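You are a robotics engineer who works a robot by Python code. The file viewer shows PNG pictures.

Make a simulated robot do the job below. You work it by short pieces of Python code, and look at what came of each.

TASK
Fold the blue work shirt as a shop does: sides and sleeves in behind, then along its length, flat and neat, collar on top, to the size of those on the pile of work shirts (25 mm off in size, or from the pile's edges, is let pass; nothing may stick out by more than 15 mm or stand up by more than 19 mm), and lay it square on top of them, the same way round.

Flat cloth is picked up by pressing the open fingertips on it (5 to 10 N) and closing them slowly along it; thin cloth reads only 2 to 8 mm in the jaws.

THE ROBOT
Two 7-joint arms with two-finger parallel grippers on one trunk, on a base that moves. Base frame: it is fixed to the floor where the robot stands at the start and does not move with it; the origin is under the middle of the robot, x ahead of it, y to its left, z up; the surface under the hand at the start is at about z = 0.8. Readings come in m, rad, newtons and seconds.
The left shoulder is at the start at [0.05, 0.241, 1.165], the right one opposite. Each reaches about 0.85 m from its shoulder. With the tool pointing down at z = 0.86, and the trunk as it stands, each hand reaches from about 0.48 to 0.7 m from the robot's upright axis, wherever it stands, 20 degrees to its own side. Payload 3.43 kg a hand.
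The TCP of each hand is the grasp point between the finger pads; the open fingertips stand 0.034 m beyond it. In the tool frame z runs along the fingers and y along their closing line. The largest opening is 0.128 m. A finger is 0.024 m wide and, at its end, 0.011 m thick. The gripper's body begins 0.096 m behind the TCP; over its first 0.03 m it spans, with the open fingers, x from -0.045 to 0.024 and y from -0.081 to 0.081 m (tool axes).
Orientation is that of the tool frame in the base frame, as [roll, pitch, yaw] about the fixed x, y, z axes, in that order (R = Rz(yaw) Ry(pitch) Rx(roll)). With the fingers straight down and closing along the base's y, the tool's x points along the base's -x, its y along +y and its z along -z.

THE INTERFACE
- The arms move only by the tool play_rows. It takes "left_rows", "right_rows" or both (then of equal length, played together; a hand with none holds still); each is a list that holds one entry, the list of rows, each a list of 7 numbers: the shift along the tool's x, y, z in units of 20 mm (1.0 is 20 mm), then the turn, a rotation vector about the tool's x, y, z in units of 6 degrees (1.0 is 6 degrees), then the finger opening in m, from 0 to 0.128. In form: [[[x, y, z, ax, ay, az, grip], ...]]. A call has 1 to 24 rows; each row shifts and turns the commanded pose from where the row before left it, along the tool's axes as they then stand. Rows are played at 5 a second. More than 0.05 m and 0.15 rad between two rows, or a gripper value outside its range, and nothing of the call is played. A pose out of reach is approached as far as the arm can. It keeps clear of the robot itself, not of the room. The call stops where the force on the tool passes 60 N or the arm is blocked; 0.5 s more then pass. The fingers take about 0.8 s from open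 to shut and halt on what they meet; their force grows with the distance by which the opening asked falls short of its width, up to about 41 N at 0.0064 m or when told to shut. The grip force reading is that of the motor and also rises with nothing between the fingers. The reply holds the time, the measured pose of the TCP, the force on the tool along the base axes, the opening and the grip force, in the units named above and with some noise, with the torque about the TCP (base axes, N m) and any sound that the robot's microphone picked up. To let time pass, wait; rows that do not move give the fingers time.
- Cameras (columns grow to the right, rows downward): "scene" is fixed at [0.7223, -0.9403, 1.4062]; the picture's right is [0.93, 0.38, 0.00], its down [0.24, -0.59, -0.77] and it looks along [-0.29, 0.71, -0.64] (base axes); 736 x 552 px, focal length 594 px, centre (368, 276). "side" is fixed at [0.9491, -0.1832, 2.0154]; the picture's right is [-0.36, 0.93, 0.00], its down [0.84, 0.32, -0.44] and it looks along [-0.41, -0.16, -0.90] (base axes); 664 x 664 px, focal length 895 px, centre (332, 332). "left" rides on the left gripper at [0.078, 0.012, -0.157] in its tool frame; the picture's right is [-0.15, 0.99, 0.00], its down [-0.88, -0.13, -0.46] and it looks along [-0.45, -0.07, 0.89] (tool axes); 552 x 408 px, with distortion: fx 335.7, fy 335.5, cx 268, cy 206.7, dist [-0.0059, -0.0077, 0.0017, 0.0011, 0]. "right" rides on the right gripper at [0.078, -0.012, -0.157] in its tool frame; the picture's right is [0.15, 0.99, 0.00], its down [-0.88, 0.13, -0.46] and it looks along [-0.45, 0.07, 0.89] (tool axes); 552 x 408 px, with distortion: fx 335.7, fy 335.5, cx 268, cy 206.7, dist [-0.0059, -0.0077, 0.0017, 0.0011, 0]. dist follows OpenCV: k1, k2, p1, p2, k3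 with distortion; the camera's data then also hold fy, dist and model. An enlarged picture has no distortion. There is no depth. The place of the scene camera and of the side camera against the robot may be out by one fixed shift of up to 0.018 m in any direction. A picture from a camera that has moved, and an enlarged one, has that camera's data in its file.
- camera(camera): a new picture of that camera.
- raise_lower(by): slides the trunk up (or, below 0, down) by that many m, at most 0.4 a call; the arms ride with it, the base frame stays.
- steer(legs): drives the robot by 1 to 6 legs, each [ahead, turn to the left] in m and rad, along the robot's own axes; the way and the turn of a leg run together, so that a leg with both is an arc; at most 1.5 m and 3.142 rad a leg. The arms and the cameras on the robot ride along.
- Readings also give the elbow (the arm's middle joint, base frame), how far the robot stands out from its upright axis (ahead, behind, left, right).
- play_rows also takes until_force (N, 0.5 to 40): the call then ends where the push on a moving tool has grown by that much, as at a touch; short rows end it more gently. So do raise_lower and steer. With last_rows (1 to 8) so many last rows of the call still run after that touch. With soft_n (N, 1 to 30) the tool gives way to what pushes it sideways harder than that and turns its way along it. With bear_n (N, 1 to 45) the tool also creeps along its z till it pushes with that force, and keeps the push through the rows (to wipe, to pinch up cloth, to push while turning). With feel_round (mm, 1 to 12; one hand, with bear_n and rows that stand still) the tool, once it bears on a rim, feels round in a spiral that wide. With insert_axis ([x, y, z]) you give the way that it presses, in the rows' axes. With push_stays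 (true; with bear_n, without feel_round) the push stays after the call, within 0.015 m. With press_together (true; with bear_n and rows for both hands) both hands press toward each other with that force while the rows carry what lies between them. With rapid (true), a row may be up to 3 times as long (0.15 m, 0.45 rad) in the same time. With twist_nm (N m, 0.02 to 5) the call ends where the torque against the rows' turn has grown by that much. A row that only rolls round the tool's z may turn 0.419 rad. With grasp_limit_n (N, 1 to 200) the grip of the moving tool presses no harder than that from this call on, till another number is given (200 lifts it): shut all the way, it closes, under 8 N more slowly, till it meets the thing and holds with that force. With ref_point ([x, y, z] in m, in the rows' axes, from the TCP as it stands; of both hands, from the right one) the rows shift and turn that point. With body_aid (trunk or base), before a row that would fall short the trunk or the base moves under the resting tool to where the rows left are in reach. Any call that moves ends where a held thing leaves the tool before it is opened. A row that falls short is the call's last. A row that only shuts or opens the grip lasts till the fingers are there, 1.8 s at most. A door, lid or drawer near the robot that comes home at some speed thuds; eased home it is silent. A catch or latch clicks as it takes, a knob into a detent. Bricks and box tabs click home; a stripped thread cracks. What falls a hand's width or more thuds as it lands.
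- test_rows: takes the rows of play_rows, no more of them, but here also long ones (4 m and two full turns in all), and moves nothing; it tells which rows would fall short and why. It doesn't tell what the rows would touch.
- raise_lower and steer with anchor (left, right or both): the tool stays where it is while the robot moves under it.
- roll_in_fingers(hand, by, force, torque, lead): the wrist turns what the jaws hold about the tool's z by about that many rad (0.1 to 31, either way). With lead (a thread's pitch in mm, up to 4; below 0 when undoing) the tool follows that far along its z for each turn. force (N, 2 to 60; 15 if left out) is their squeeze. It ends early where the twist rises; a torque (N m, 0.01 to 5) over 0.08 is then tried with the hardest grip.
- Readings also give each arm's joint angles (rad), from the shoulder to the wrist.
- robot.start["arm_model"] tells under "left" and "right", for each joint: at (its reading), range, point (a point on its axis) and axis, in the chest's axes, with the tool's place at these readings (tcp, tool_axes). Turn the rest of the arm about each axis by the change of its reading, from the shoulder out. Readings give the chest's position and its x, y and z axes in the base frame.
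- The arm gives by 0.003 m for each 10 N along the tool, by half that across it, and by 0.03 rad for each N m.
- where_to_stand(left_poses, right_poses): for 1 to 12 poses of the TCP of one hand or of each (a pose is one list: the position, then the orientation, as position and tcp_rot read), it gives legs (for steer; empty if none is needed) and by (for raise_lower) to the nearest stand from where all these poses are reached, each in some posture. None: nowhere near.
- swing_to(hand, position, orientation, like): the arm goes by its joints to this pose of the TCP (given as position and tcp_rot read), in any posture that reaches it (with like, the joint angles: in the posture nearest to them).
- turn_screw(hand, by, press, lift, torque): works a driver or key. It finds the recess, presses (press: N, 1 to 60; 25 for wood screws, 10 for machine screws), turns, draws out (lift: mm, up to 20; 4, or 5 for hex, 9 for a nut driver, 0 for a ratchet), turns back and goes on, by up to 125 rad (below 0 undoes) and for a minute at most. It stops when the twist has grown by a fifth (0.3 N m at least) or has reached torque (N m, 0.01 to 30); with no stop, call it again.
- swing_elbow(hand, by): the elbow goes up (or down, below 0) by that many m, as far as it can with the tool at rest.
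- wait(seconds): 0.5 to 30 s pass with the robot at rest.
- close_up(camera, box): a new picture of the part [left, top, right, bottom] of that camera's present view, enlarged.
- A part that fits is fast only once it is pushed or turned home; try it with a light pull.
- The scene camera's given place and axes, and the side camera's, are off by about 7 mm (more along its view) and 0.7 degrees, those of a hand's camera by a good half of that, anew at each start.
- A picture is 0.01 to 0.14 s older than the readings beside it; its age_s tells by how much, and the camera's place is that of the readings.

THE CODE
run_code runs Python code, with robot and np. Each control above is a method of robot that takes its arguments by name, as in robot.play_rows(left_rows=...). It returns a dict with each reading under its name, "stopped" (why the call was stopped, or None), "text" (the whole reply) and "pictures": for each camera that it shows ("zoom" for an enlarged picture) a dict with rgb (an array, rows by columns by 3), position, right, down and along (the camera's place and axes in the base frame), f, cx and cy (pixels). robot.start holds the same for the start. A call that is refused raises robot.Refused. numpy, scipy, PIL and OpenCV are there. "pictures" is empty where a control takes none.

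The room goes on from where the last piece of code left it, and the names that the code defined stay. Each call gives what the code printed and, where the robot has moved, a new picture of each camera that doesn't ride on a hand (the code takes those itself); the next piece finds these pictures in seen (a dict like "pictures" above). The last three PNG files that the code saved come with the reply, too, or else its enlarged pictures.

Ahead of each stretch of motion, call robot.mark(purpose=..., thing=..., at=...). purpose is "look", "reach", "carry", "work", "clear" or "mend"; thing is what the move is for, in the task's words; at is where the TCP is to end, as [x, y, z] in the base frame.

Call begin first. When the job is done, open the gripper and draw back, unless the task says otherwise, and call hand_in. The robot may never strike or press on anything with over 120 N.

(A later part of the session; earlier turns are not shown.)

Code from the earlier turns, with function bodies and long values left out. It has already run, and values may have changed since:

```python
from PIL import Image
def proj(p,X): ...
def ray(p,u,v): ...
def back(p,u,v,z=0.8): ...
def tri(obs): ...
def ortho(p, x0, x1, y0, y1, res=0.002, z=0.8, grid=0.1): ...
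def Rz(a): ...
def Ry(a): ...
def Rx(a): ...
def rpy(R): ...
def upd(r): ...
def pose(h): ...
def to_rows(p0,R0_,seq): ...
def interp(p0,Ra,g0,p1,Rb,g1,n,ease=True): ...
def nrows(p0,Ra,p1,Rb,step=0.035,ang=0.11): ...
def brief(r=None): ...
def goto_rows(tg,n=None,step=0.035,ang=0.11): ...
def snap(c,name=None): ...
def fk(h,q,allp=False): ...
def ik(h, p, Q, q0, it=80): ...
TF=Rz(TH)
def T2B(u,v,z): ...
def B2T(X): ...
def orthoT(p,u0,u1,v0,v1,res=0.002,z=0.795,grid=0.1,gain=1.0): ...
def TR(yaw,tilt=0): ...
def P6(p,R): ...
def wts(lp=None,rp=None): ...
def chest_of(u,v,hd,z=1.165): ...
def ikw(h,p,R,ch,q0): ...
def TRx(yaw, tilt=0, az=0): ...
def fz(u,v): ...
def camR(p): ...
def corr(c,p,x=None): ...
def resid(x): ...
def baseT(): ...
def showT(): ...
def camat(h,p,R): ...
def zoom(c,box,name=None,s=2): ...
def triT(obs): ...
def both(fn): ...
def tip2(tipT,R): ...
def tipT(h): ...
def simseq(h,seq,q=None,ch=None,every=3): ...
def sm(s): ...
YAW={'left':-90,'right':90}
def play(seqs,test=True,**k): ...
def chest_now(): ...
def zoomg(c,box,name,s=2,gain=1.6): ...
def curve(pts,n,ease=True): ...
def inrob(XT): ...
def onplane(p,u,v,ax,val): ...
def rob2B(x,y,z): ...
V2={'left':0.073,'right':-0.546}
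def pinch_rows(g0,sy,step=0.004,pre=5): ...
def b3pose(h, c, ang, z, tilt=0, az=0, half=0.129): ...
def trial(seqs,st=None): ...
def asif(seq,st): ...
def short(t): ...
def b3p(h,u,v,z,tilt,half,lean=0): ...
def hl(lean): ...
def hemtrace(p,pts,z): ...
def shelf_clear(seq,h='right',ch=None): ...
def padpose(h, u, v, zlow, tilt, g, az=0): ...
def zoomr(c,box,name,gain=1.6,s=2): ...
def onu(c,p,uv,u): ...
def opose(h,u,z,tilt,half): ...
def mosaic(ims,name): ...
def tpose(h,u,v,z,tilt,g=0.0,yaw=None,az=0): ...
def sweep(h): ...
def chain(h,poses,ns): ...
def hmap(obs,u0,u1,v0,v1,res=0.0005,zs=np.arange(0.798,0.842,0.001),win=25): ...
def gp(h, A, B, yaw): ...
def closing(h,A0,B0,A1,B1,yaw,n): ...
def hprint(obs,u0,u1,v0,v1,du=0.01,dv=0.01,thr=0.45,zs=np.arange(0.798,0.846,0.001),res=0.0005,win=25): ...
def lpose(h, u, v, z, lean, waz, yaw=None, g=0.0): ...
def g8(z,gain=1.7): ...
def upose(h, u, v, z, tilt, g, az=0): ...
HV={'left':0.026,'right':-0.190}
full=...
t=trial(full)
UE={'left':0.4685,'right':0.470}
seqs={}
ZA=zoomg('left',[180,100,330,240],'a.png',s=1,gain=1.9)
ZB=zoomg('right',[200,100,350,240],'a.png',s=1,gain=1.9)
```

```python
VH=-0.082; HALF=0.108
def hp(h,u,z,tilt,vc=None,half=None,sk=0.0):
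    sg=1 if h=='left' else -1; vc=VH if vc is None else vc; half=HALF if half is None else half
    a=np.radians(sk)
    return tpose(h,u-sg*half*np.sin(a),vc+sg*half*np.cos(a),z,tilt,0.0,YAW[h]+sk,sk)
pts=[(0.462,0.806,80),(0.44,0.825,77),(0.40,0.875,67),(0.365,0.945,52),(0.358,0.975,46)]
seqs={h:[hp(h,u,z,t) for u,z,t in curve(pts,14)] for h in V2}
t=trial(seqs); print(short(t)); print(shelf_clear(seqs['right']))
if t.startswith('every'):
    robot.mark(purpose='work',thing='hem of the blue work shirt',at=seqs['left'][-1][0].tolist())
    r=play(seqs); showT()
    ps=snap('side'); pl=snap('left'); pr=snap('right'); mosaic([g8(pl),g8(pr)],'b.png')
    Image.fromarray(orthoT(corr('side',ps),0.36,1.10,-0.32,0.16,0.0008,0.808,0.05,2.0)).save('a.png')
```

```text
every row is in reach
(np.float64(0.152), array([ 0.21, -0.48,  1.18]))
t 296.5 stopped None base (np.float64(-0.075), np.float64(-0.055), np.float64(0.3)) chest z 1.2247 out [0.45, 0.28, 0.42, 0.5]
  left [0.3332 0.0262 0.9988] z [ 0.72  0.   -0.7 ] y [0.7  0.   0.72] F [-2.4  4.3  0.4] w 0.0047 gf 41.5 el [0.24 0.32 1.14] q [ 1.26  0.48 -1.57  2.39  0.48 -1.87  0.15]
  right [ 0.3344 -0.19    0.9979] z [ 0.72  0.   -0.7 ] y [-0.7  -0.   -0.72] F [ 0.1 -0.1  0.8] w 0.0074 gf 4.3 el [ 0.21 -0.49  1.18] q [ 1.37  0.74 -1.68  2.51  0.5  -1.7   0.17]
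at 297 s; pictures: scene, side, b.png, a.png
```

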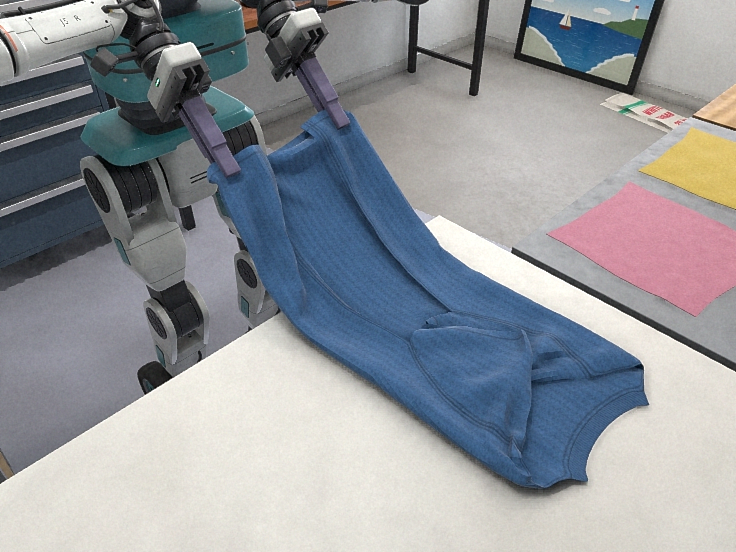

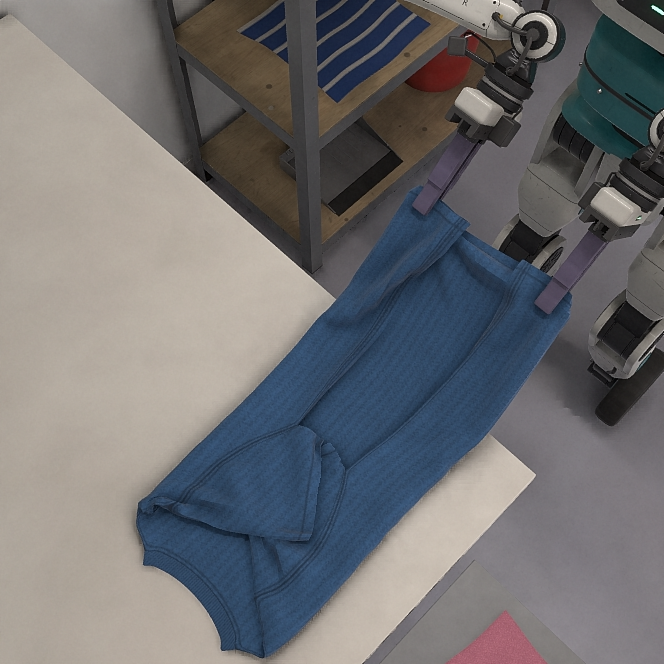

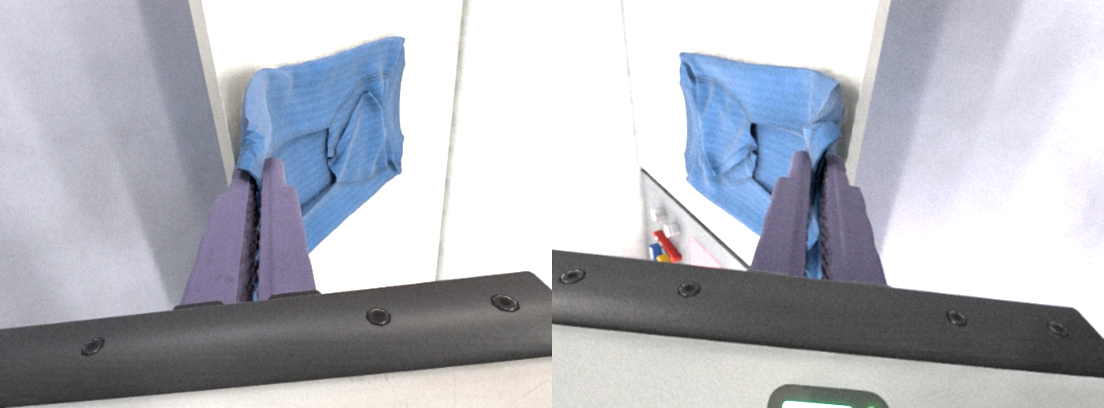

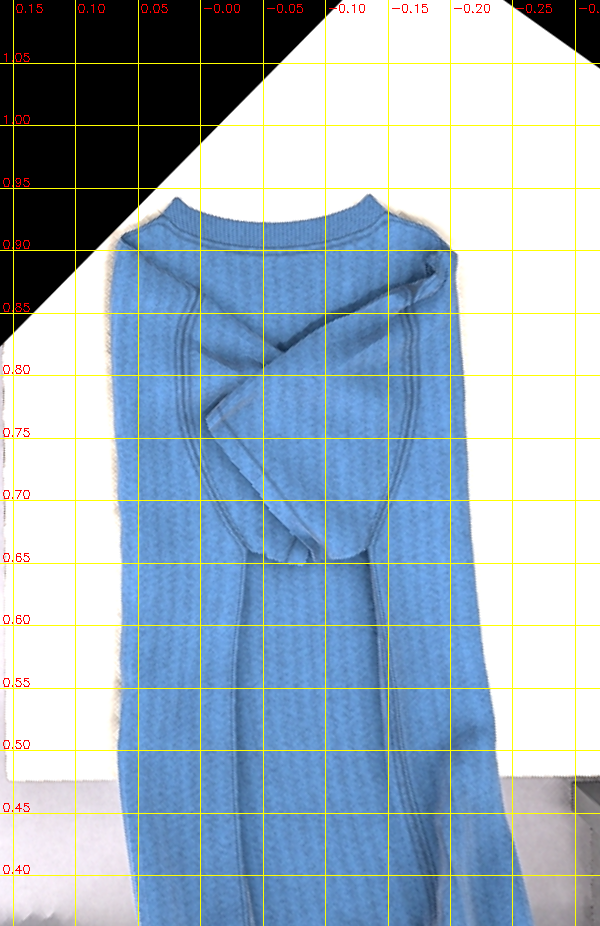

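```python
pts=[(0.358,0.975,46),(0.395,1.022,41),(0.435,1.05,37),(0.475,1.066,33)]
seqs={h:[hp(h,u,z,t,vc=VH+0.003*(i+1)/7) for i,(u,z,t) in enumerate(curve(pts,7))] for h in V2}
t=trial(seqs); print(short(t)); print(shelf_clear(seqs['right']))
if t.startswith('every'):
    robot.mark(purpose='work',thing='hem of the blue work shirt',at=T2B(0.87,0.038,0.865).tolist())
    r=play(seqs); showT()
    r=upd(robot.steer(legs=[[0.24,0.0]])); showT()
    pl=snap('left'); pr=snap('right'); mosaic([g8(pl),g8(pr)],'b.png')
```

```text
every row is in reach
(np.float64(0.148), array([ 0.23, -0.47,  1.24]))
t 299.3 stopped None base (np.float64(-0.075), np.float64(-0.055), np.float64(0.3)) chest z 1.2237 out [0.57, 0.28, 0.42, 0.48]
  left [0.4568 0.0293 1.0953] z [ 0.55 -0.01 -0.84] y [0.84 0.   0.55] F [-4.1  3.4  0.2] w 0.0047 gf 41.2 el [0.25 0.31 1.21] q [ 1.49  0.45 -1.26  1.85  1.   -1.7  -0.31]
  right [ 0.4555 -0.1876  1.0951] z [ 0.55 -0.   -0.84] y [-0.84  0.   -0.55] F [-0.2 -0.8  0.8] w 0.0074 gf 4.9 el [ 0.23 -0.47  1.24] q [ 1.61  0.66 -1.4   1.95  1.12 -1.57 -0.32]
t 301.0 stopped None base (np.float64(0.164), np.float64(-0.055), np.float64(0.6)) chest z 1.2237 out [0.57, 0.28, 0.42, 0.48]
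  left [0.7038 0.0292 1.093 ] z [ 0.54 -0.   -0.84] y [ 0.84 -0.    0.54] F [-2.4  2.9  1.2] w 0.0047 gf 41.0 el [0.5  0.31 1.21] q [ 1.49  0.45 -1.26  1.85  1.01 -1.7  -0.32]
  right [ 0.7016 -0.1878  1.0935] z [ 0.54 -0.   -0.84] y [-0.84  0.   -0.54] F [ 0.1 -0.4  0.2] w 0.0074 gf 4.5 el [ 0.47 -0.47  1.24] q [ 1.61  0.66 -1.4   1.95  1.12 -1.57 -0.32]
at 301 s; pictures: scene, side, b.png
```

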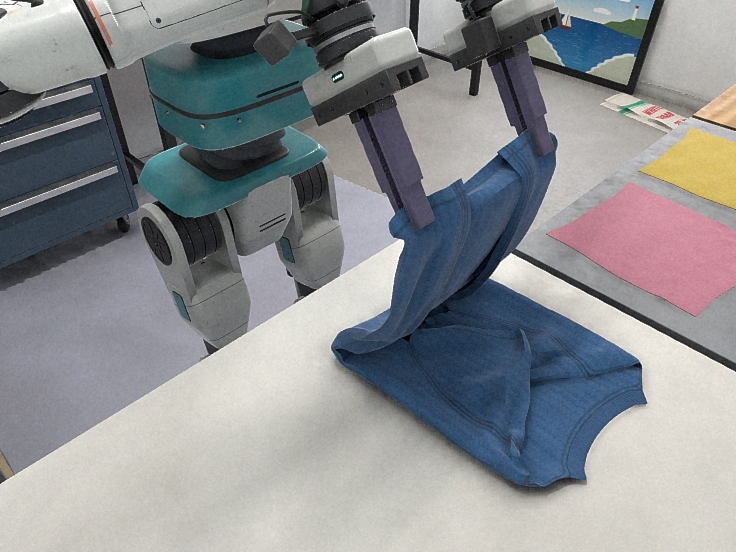

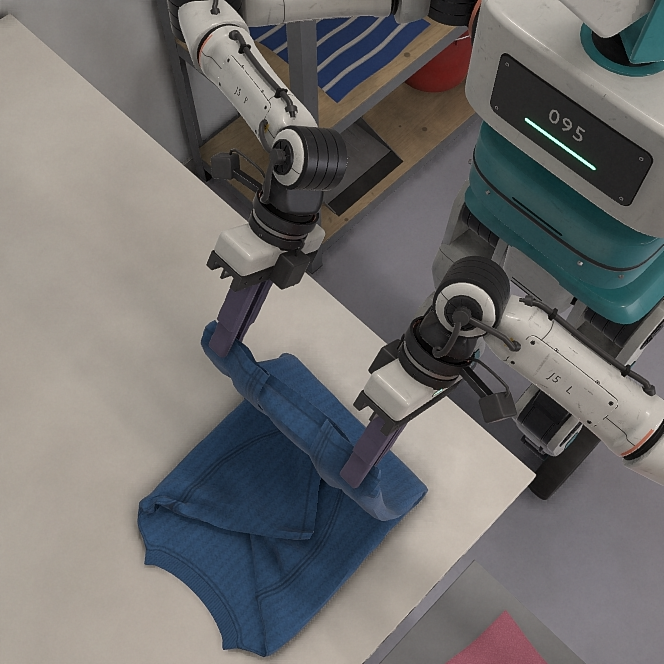

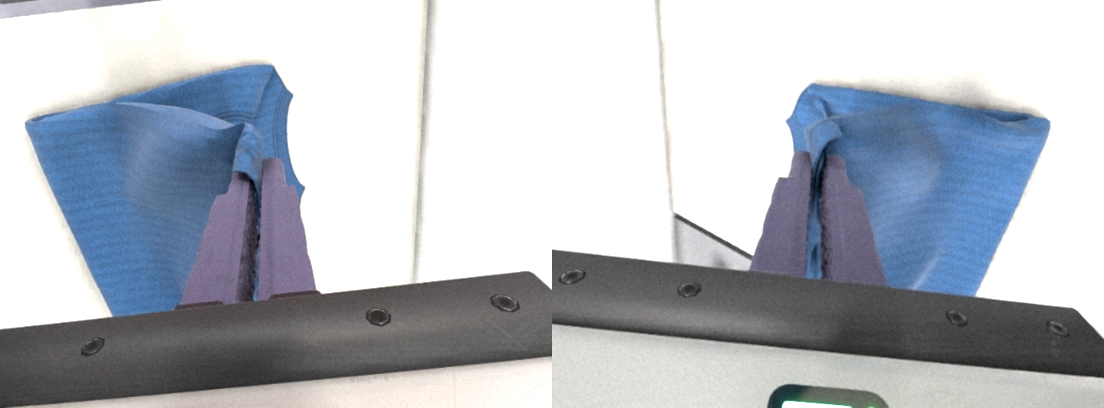

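```python
ps=snap('side')
a=orthoT(corr('left',pl),0.48,1.0,-0.10,0.14,0.0007,0.812,0.05,1.8)
b=orthoT(corr('right',pr),0.48,1.0,-0.28,-0.04,0.0007,0.812,0.05,1.8)
c=orthoT(corr('side',ps),0.48,1.0,-0.28,0.14,0.0007,0.812,0.05,2.0)
mosaic([a,b,c],'a.png')
Z4=zoomg('scene',[310,150,600,420],'c.png',s=1.6,gain=1.7)
```

```text
at 302 s; pictures: a.png, c.png
```

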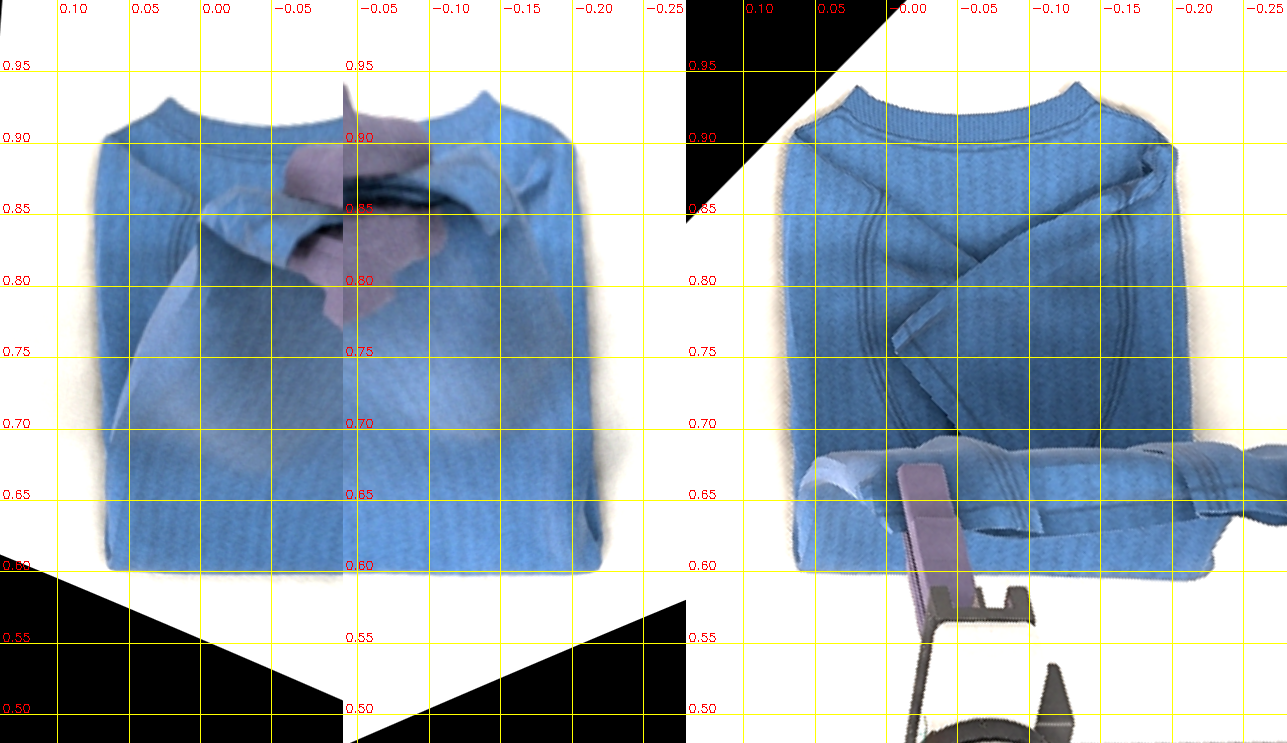

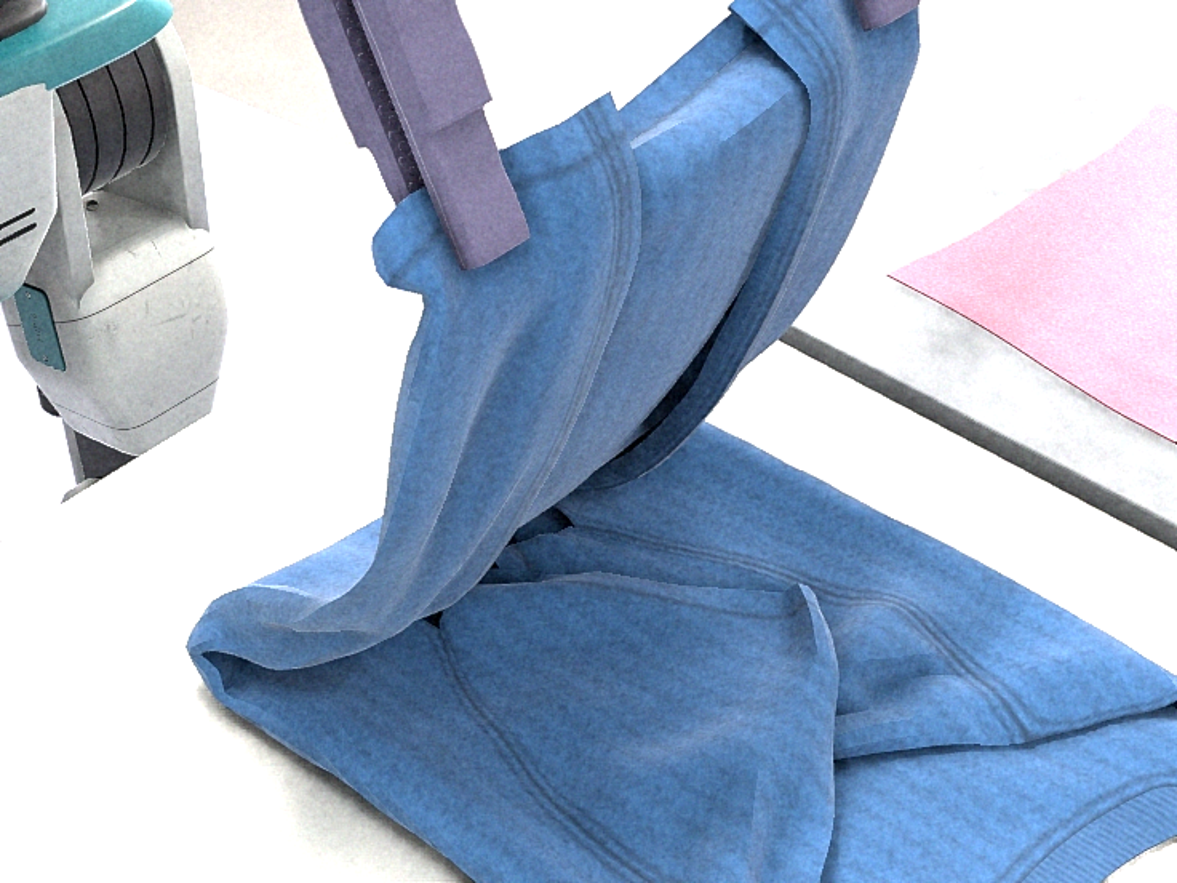

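```python
seqs={h:chain(h,[hp(h,0.672,1.058,27,vc=-0.076)],[4]) for h in V2}
r=play(seqs); showT()
def foldview(u0=0.50,u1=1.0,z=0.812):
    global pl,pr,ps
    pl=snap('left'); pr=snap('right'); ps=snap('side')
    a=orthoT(corr('left',pl),u0,u1,-0.10,0.14,0.0007,z,0.05,1.8)
    b=orthoT(corr('right',pr),u0,u1,-0.28,-0.04,0.0007,z,0.05,1.8)
    c=orthoT(corr('side',ps),u0,u1,-0.28,0.14,0.0007,z,0.05,2.0)
    mosaic([a,b,c],'a.png')
foldview()
```

```text
t 303.7 stopped None base (np.float64(0.164), np.float64(-0.055), np.float64(0.6)) chest z 1.2238 out [0.52, 0.28, 0.43, 0.48]
  left [0.6544 0.0325 1.0893] z [ 0.46  0.   -0.89] y [ 0.89 -0.    0.46] F [-2.4  2.1  0. ] w 0.0047 gf 41.2 el [0.5  0.32 1.21] q [ 1.51  0.47 -1.25  1.94  1.14 -1.78 -0.23]
  right [ 0.6544 -0.1843  1.0894] z [ 0.45 -0.   -0.89] y [-0.89  0.   -0.45] F [ 1.3 -1.3  0.5] w 0.0074 gf 4.7 el [ 0.47 -0.47  1.24] q [ 1.61  0.67 -1.36  2.03  1.24 -1.66 -0.26]
at 304 s; pictures: scene, side, a.png
```

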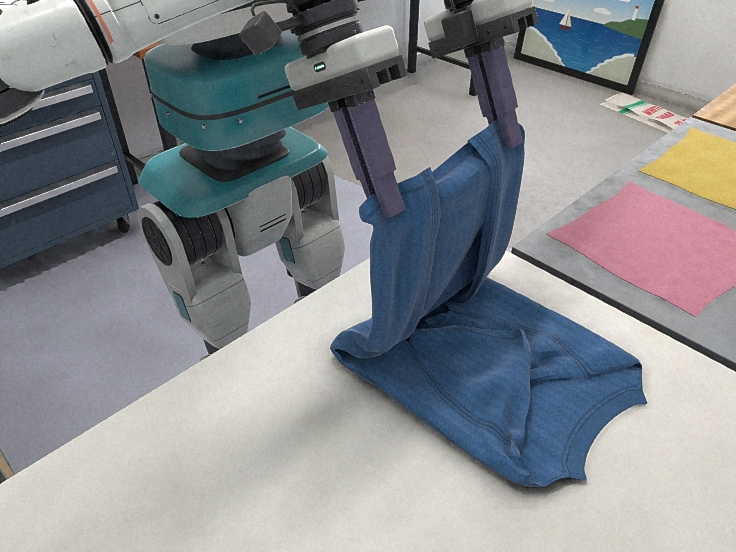

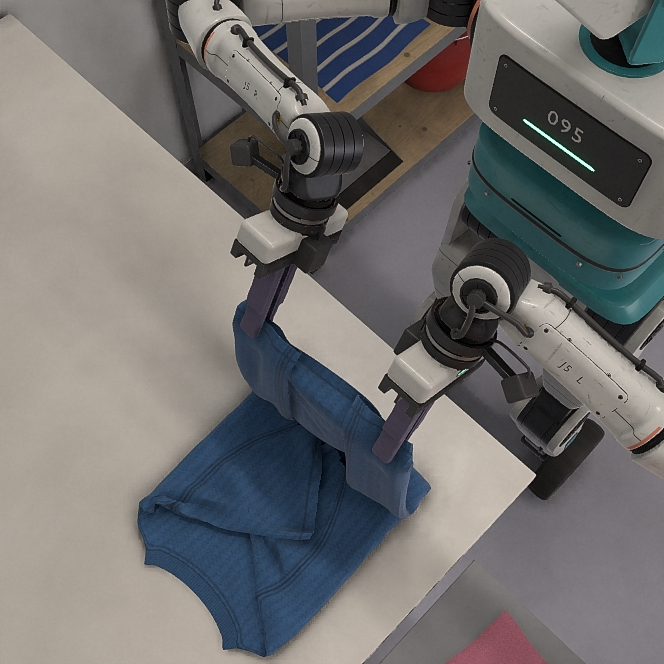

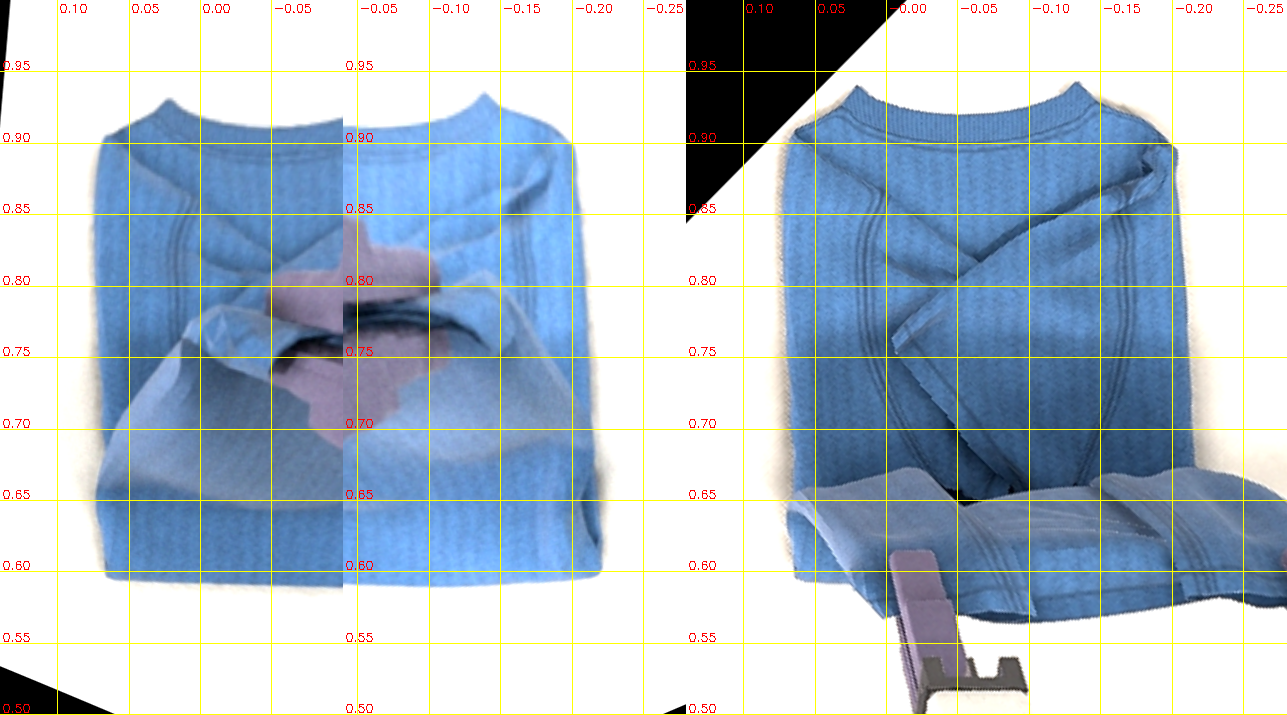

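```python
pts=[(0.672,1.058,27),(0.735,0.99,20),(0.80,0.922,12)]
seqs={h:[hp(h,u,z,t,vc=-0.076+0.005*(i+1)/8) for i,(u,z,t) in enumerate(curve(pts,8))] for h in V2}
robot.mark(purpose='work',thing='hem of the blue work shirt',at=T2B(0.872,0.038,0.865).tolist())
r=play(seqs); showT()
r=upd(robot.steer(legs=[[0.17,0.0]],anchor='both')); showT()
foldview()
```

```text
t 306.4 stopped None base (np.float64(0.164), np.float64(-0.055), np.float64(0.6)) chest z 1.2238 out [0.67, 0.28, 0.35, 0.39]
  left [0.7932 0.0357 0.9555] z [ 0.21  0.   -0.98] y [ 0.98 -0.    0.21] F [-4.7  0.2 -1.3] w 0.0047 gf 40.6 el [0.52 0.23 1.17] q [ 1.38  0.19 -1.32  1.01  1.15 -1.49 -0.79]
  right [ 0.7928 -0.179   0.9555] z [ 0.21  0.   -0.98] y [-0.98  0.   -0.21] F [-0.1  0.6  0.5] w 0.0074 gf 4.1 el [ 0.51 -0.37  1.18] q [ 1.43  0.33 -1.44  1.1   1.26 -1.44 -0.79]
t 310.6 stopped None base (np.float64(0.331), np.float64(-0.053), np.float64(0.3)) chest z 1.2238 out [0.5, 0.28, 0.43, 0.47]
  left [0.7925 0.0372 0.9558] z [ 0.21  0.   -0.98] y [0.98 0.   0.21] F [-1.9  1.5 -0.4] w 0.0047 gf 40.4 el [0.65 0.32 1.15] q [ 1.27  0.49 -1.34  1.87  1.14 -1.67 -0.27]
  right [ 0.793  -0.1778  0.9557] z [ 0.21 -0.   -0.98] y [-0.98  0.   -0.21] F [ 0.5 -1.1 -0.5] w 0.0072 gf 3.9 el [ 0.64 -0.46  1.18] q [ 1.38  0.65 -1.47  1.94  1.23 -1.56 -0.28]
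at 311 s; pictures: scene, side, a.png
```

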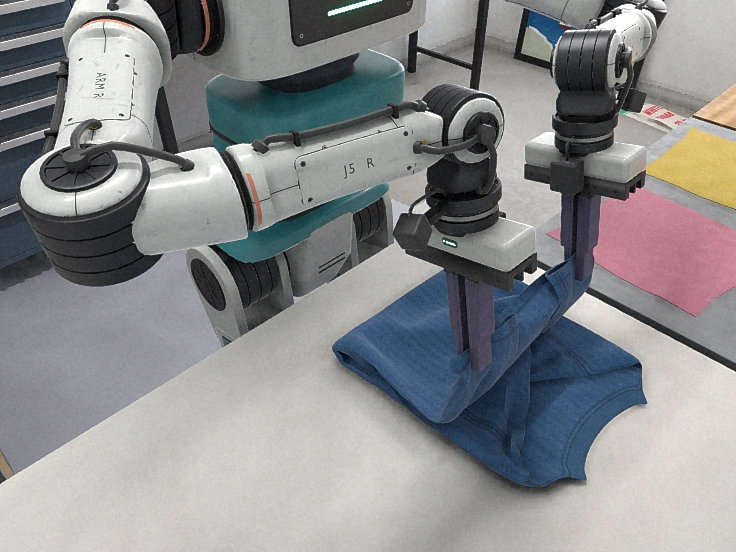

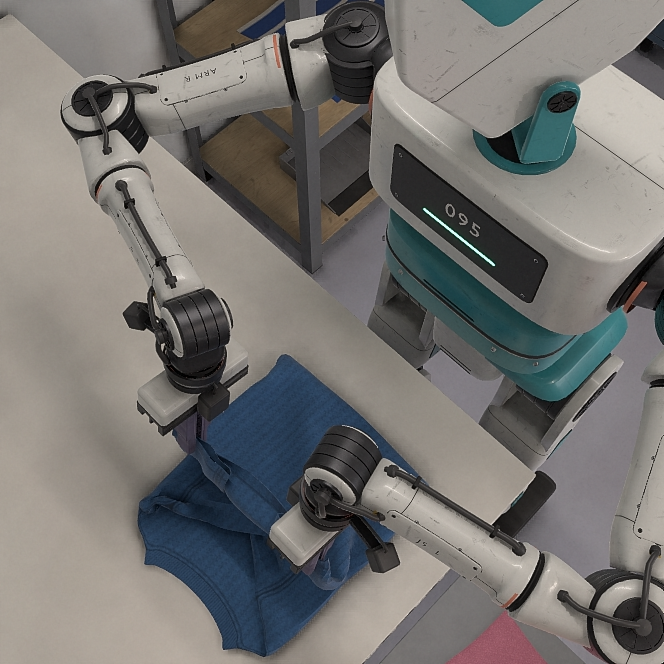

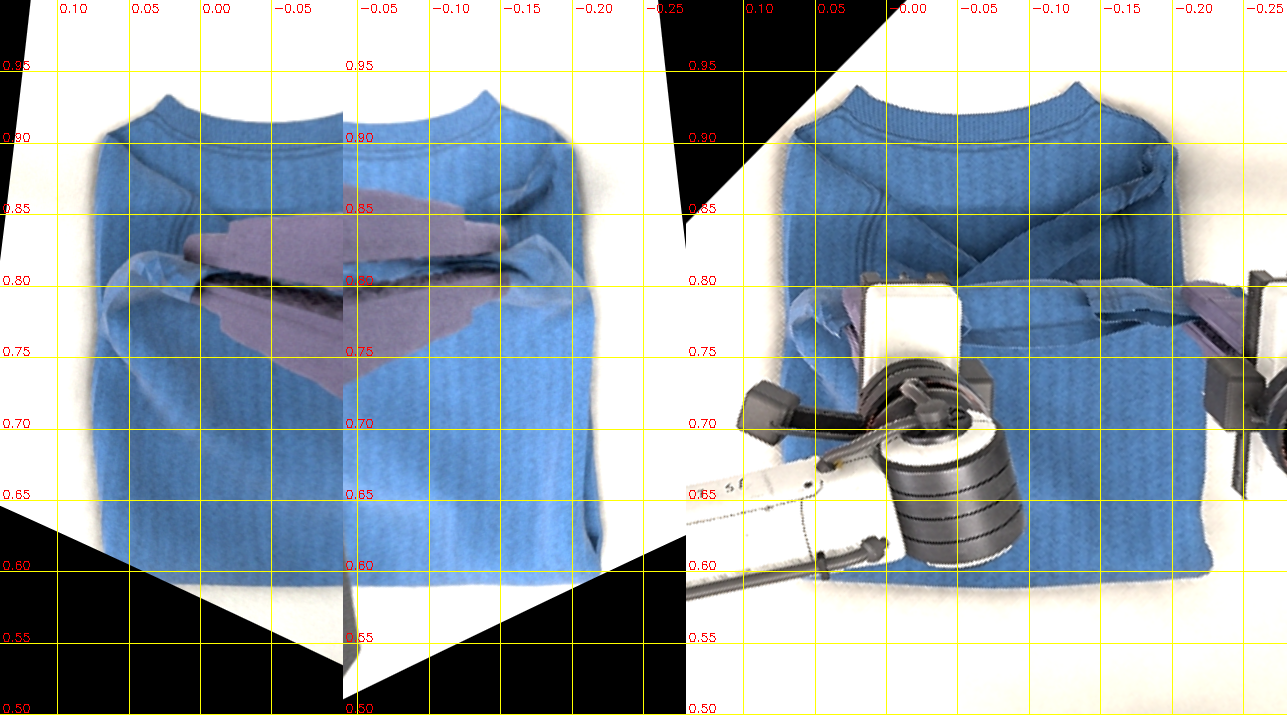

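```python
pts=[(0.80,0.922,12),(0.85,0.875,3),(0.888,0.843,-5),(0.888,0.832,-8),(0.874,0.828,-12)]
def laydown(h): return [hp(h,u,z,t,vc=-0.070) for u,z,t in curve(pts,10)]
seqs={h:laydown(h) for h in V2}
print(short(trial(seqs)))
for h,v in(('left',0.05),('right',-0.187)):
    seqs[h]=seqs[h]+interp(*seqs[h][-1],*tpose(h,0.902,v,0.806,-8,0.06),4)
print(short(trial(seqs)))
```

```text
every row is in reach
every row is in reach
at 311 s; pictures: scene, side
```

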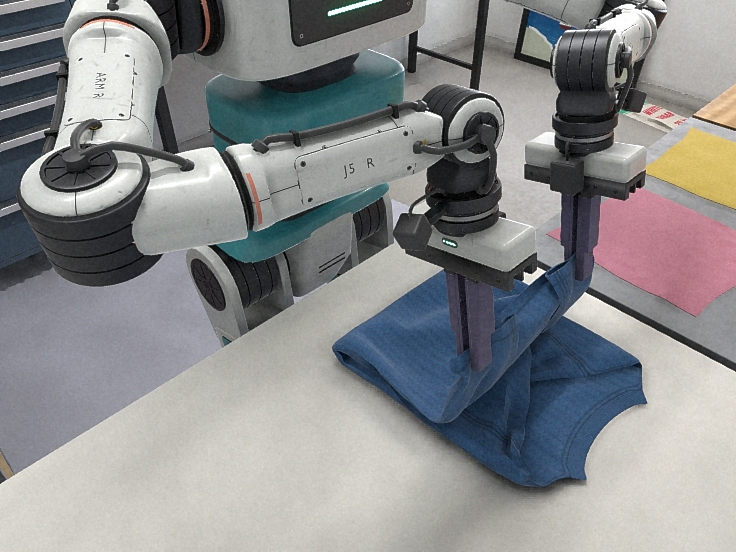

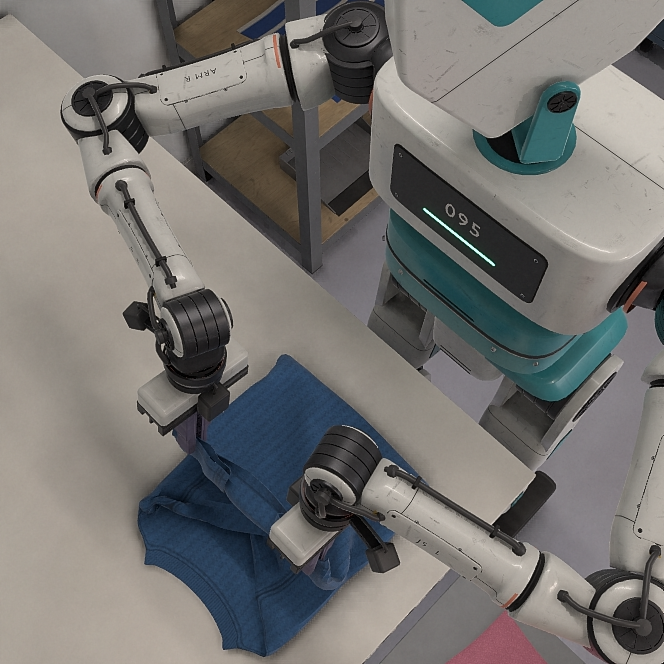

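```python
pts=[(0.80,0.922,12),(0.85,0.875,3),(0.878,0.848,-5),(0.882,0.836,-9)]
seqs={h:laydown(h) for h in V2}
r=play(seqs); showT(); foldview(0.55,1.0)
Z4=zoomg('scene',[320,270,680,520],'c.png',s=1.7,gain=1.7)
```

```text
t 313.3 stopped None base (np.float64(0.331), np.float64(-0.053), np.float64(0.3)) chest z 1.2238 out [0.64, 0.28, 0.33, 0.37]
  left [0.8873 0.0376 0.8698] z [-0.15 -0.   -0.99] y [ 0.99 -0.   -0.15] F [-3.1  1.1  0.3] w 0.0047 gf 40.8 el [0.68 0.21 1.13] q [ 1.26  0.12 -1.34  0.82  1.31 -1.61 -0.9 ]
  right [ 0.887  -0.1781  0.8693] z [-0.16  0.   -0.99] y [-0.99  0.    0.16] F [-1.5 -0.2  0.4] w 0.0072 gf 4.0 el [ 0.68 -0.35  1.15] q [ 1.3   0.26 -1.46  0.92  1.44 -1.57 -0.9 ]
at 314 s; pictures: scene, side, a.png, c.png
```

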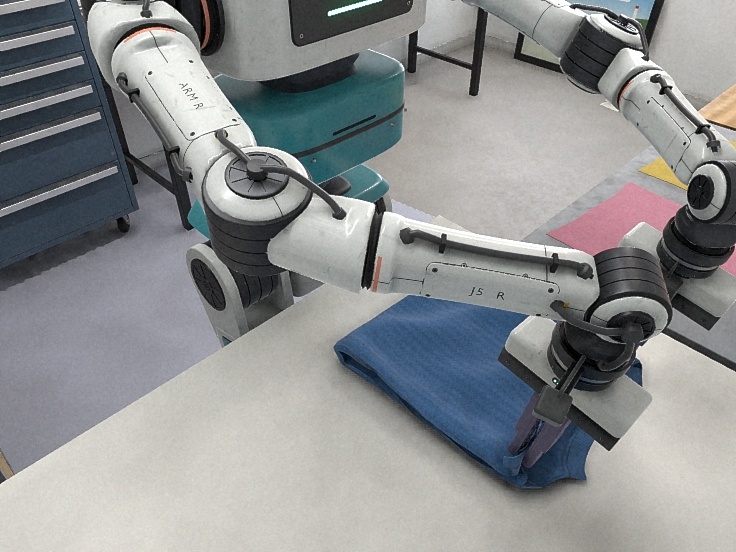

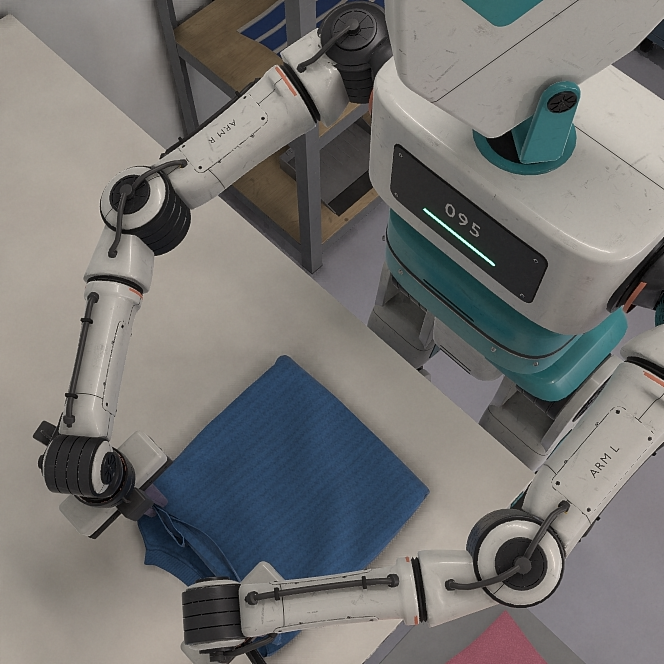

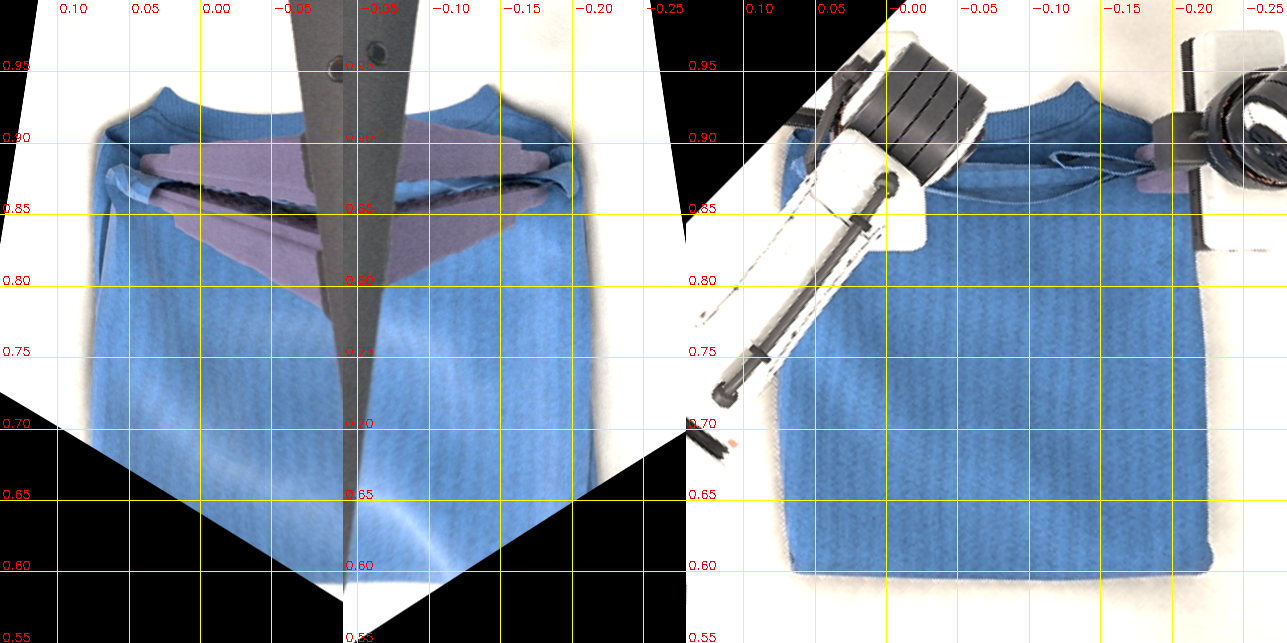

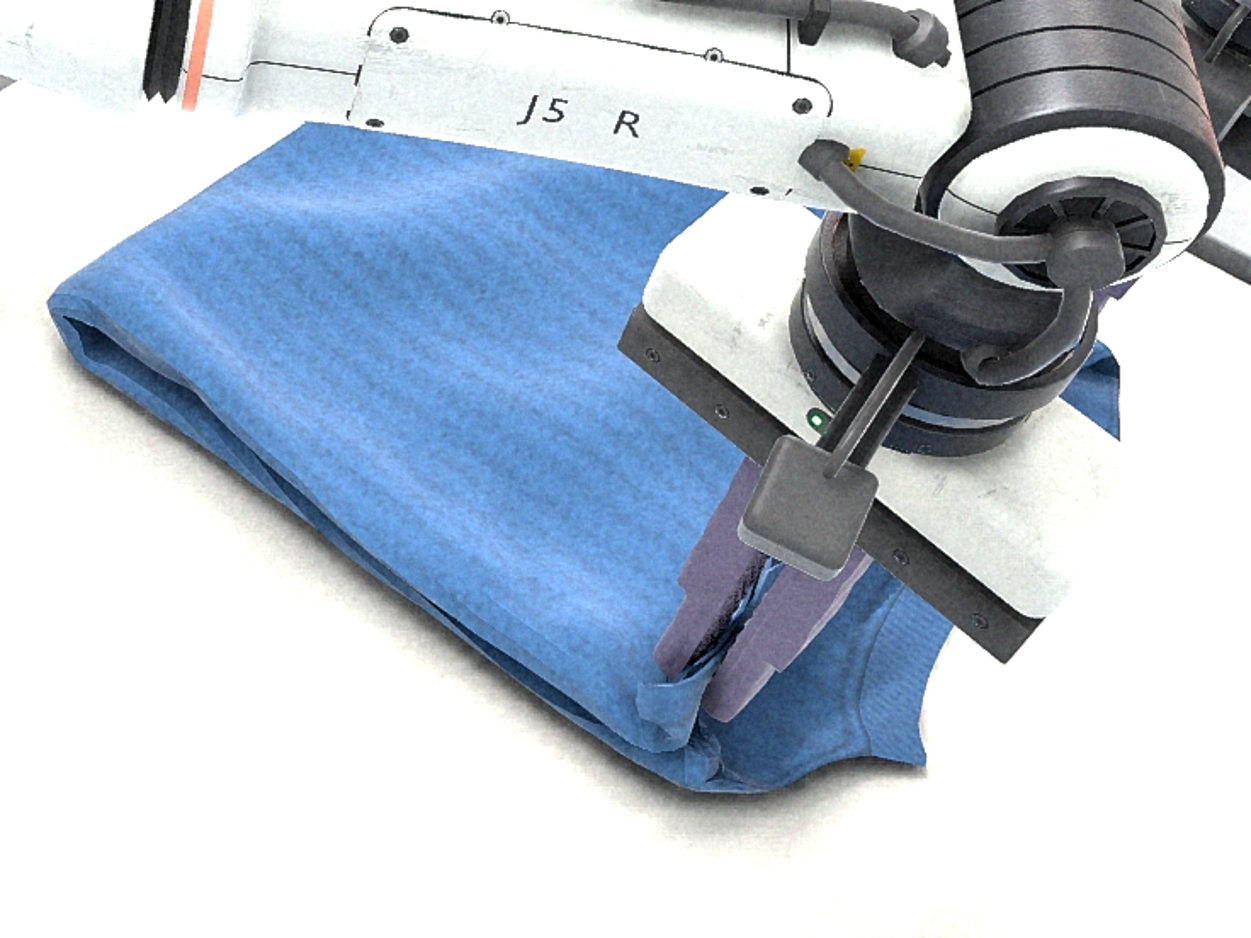

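```python
NP={'left':np.array([0.868,0.040]),'right':np.array([0.868,-0.185])}
AZ={'left':14,'right':0}; G0={'left':0.064,'right':0.058}
def npose(h,zN,tilt,g,adv=0.0):
    a=np.radians(AZ[h]); n=NP[h]+adv*np.array([np.cos(a),np.sin(a)])
    return padpose(h,n[0],n[1],zN,tilt,g,AZ[h])
seqs={}
for h in V2:
    e=hp(h,0.869,0.829,-10,vc=-0.070)
    s=chain(h,[e],[3])
    v0=tipT(h)[1]
    s+=[padpose(h,0.8665,v0,0.830,-9,0.02),padpose(h,0.8665,v0,0.831,-8,0.035)]
    s+=interp(*s[-1],*npose(h,0.830,-6,G0[h]),4)
    seqs[h]=s
full={h:seqs[h]+[npose(h,0.808,-6,G0[h]),npose(h,0.808,-9,0.045),npose(h,0.808,-13,0.03),npose(h,0.808,-13,0.01)] for h in V2}
t=trial(full); print(short(t))
if t.startswith('every'):
    robot.mark(purpose='reach',thing='collar end of the folded blue work shirt',at=full['left'][-1][0].tolist())
    r=play(seqs); showT()
    ZA=zoomg('left',[170,80,390,260],'a.png',s=1,gain=1.8); ZB=zoomg('right',[150,80,370,260],'a.png',s=1,gain=1.8)
    mosaic([g8(ZA),g8(ZB)],'b.png')
    a=orthoT(corr('left',ZA),0.82,0.97,-0.02,0.10,0.00025,0.808,0.02,1.8); b=orthoT(corr('right',ZB),0.82,0.97,-0.24,-0.12,0.00025,0.808,0.02,1.8)
    mosaic([a,b],'a.png')
    Z4=zoomg('scene',[470,400,620,510],'c.png',s=1.4,gain=1.7)
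```

```text
every row is in reach
t 315.9 stopped None base (np.float64(0.331), np.float64(-0.053), np.float64(0.3)) chest z 1.2238 out [0.65, 0.28, 0.34, 0.37]
  left [0.9021 0.0489 0.8605] z [-0.1  -0.02 -0.99] y [ 0.96  0.25 -0.1 ] F [-3.3  2.6 -1.8] w 0.0637 gf 0.0 el [0.68 0.22 1.13] q [ 1.24  0.14 -1.31  0.82  1.27 -1.56 -0.68]
  right [ 0.9008 -0.1845  0.8614] z [-0.11 -0.   -0.99] y [-0.99  0.    0.11] F [-1.3  1.   0. ] w 0.0583 gf 0.1 el [ 0.68 -0.35  1.14] q [ 1.29  0.26 -1.46  0.91  1.4  -1.52 -0.92]
at 316 s; pictures: scene, side, b.png, a.png, c.png
```

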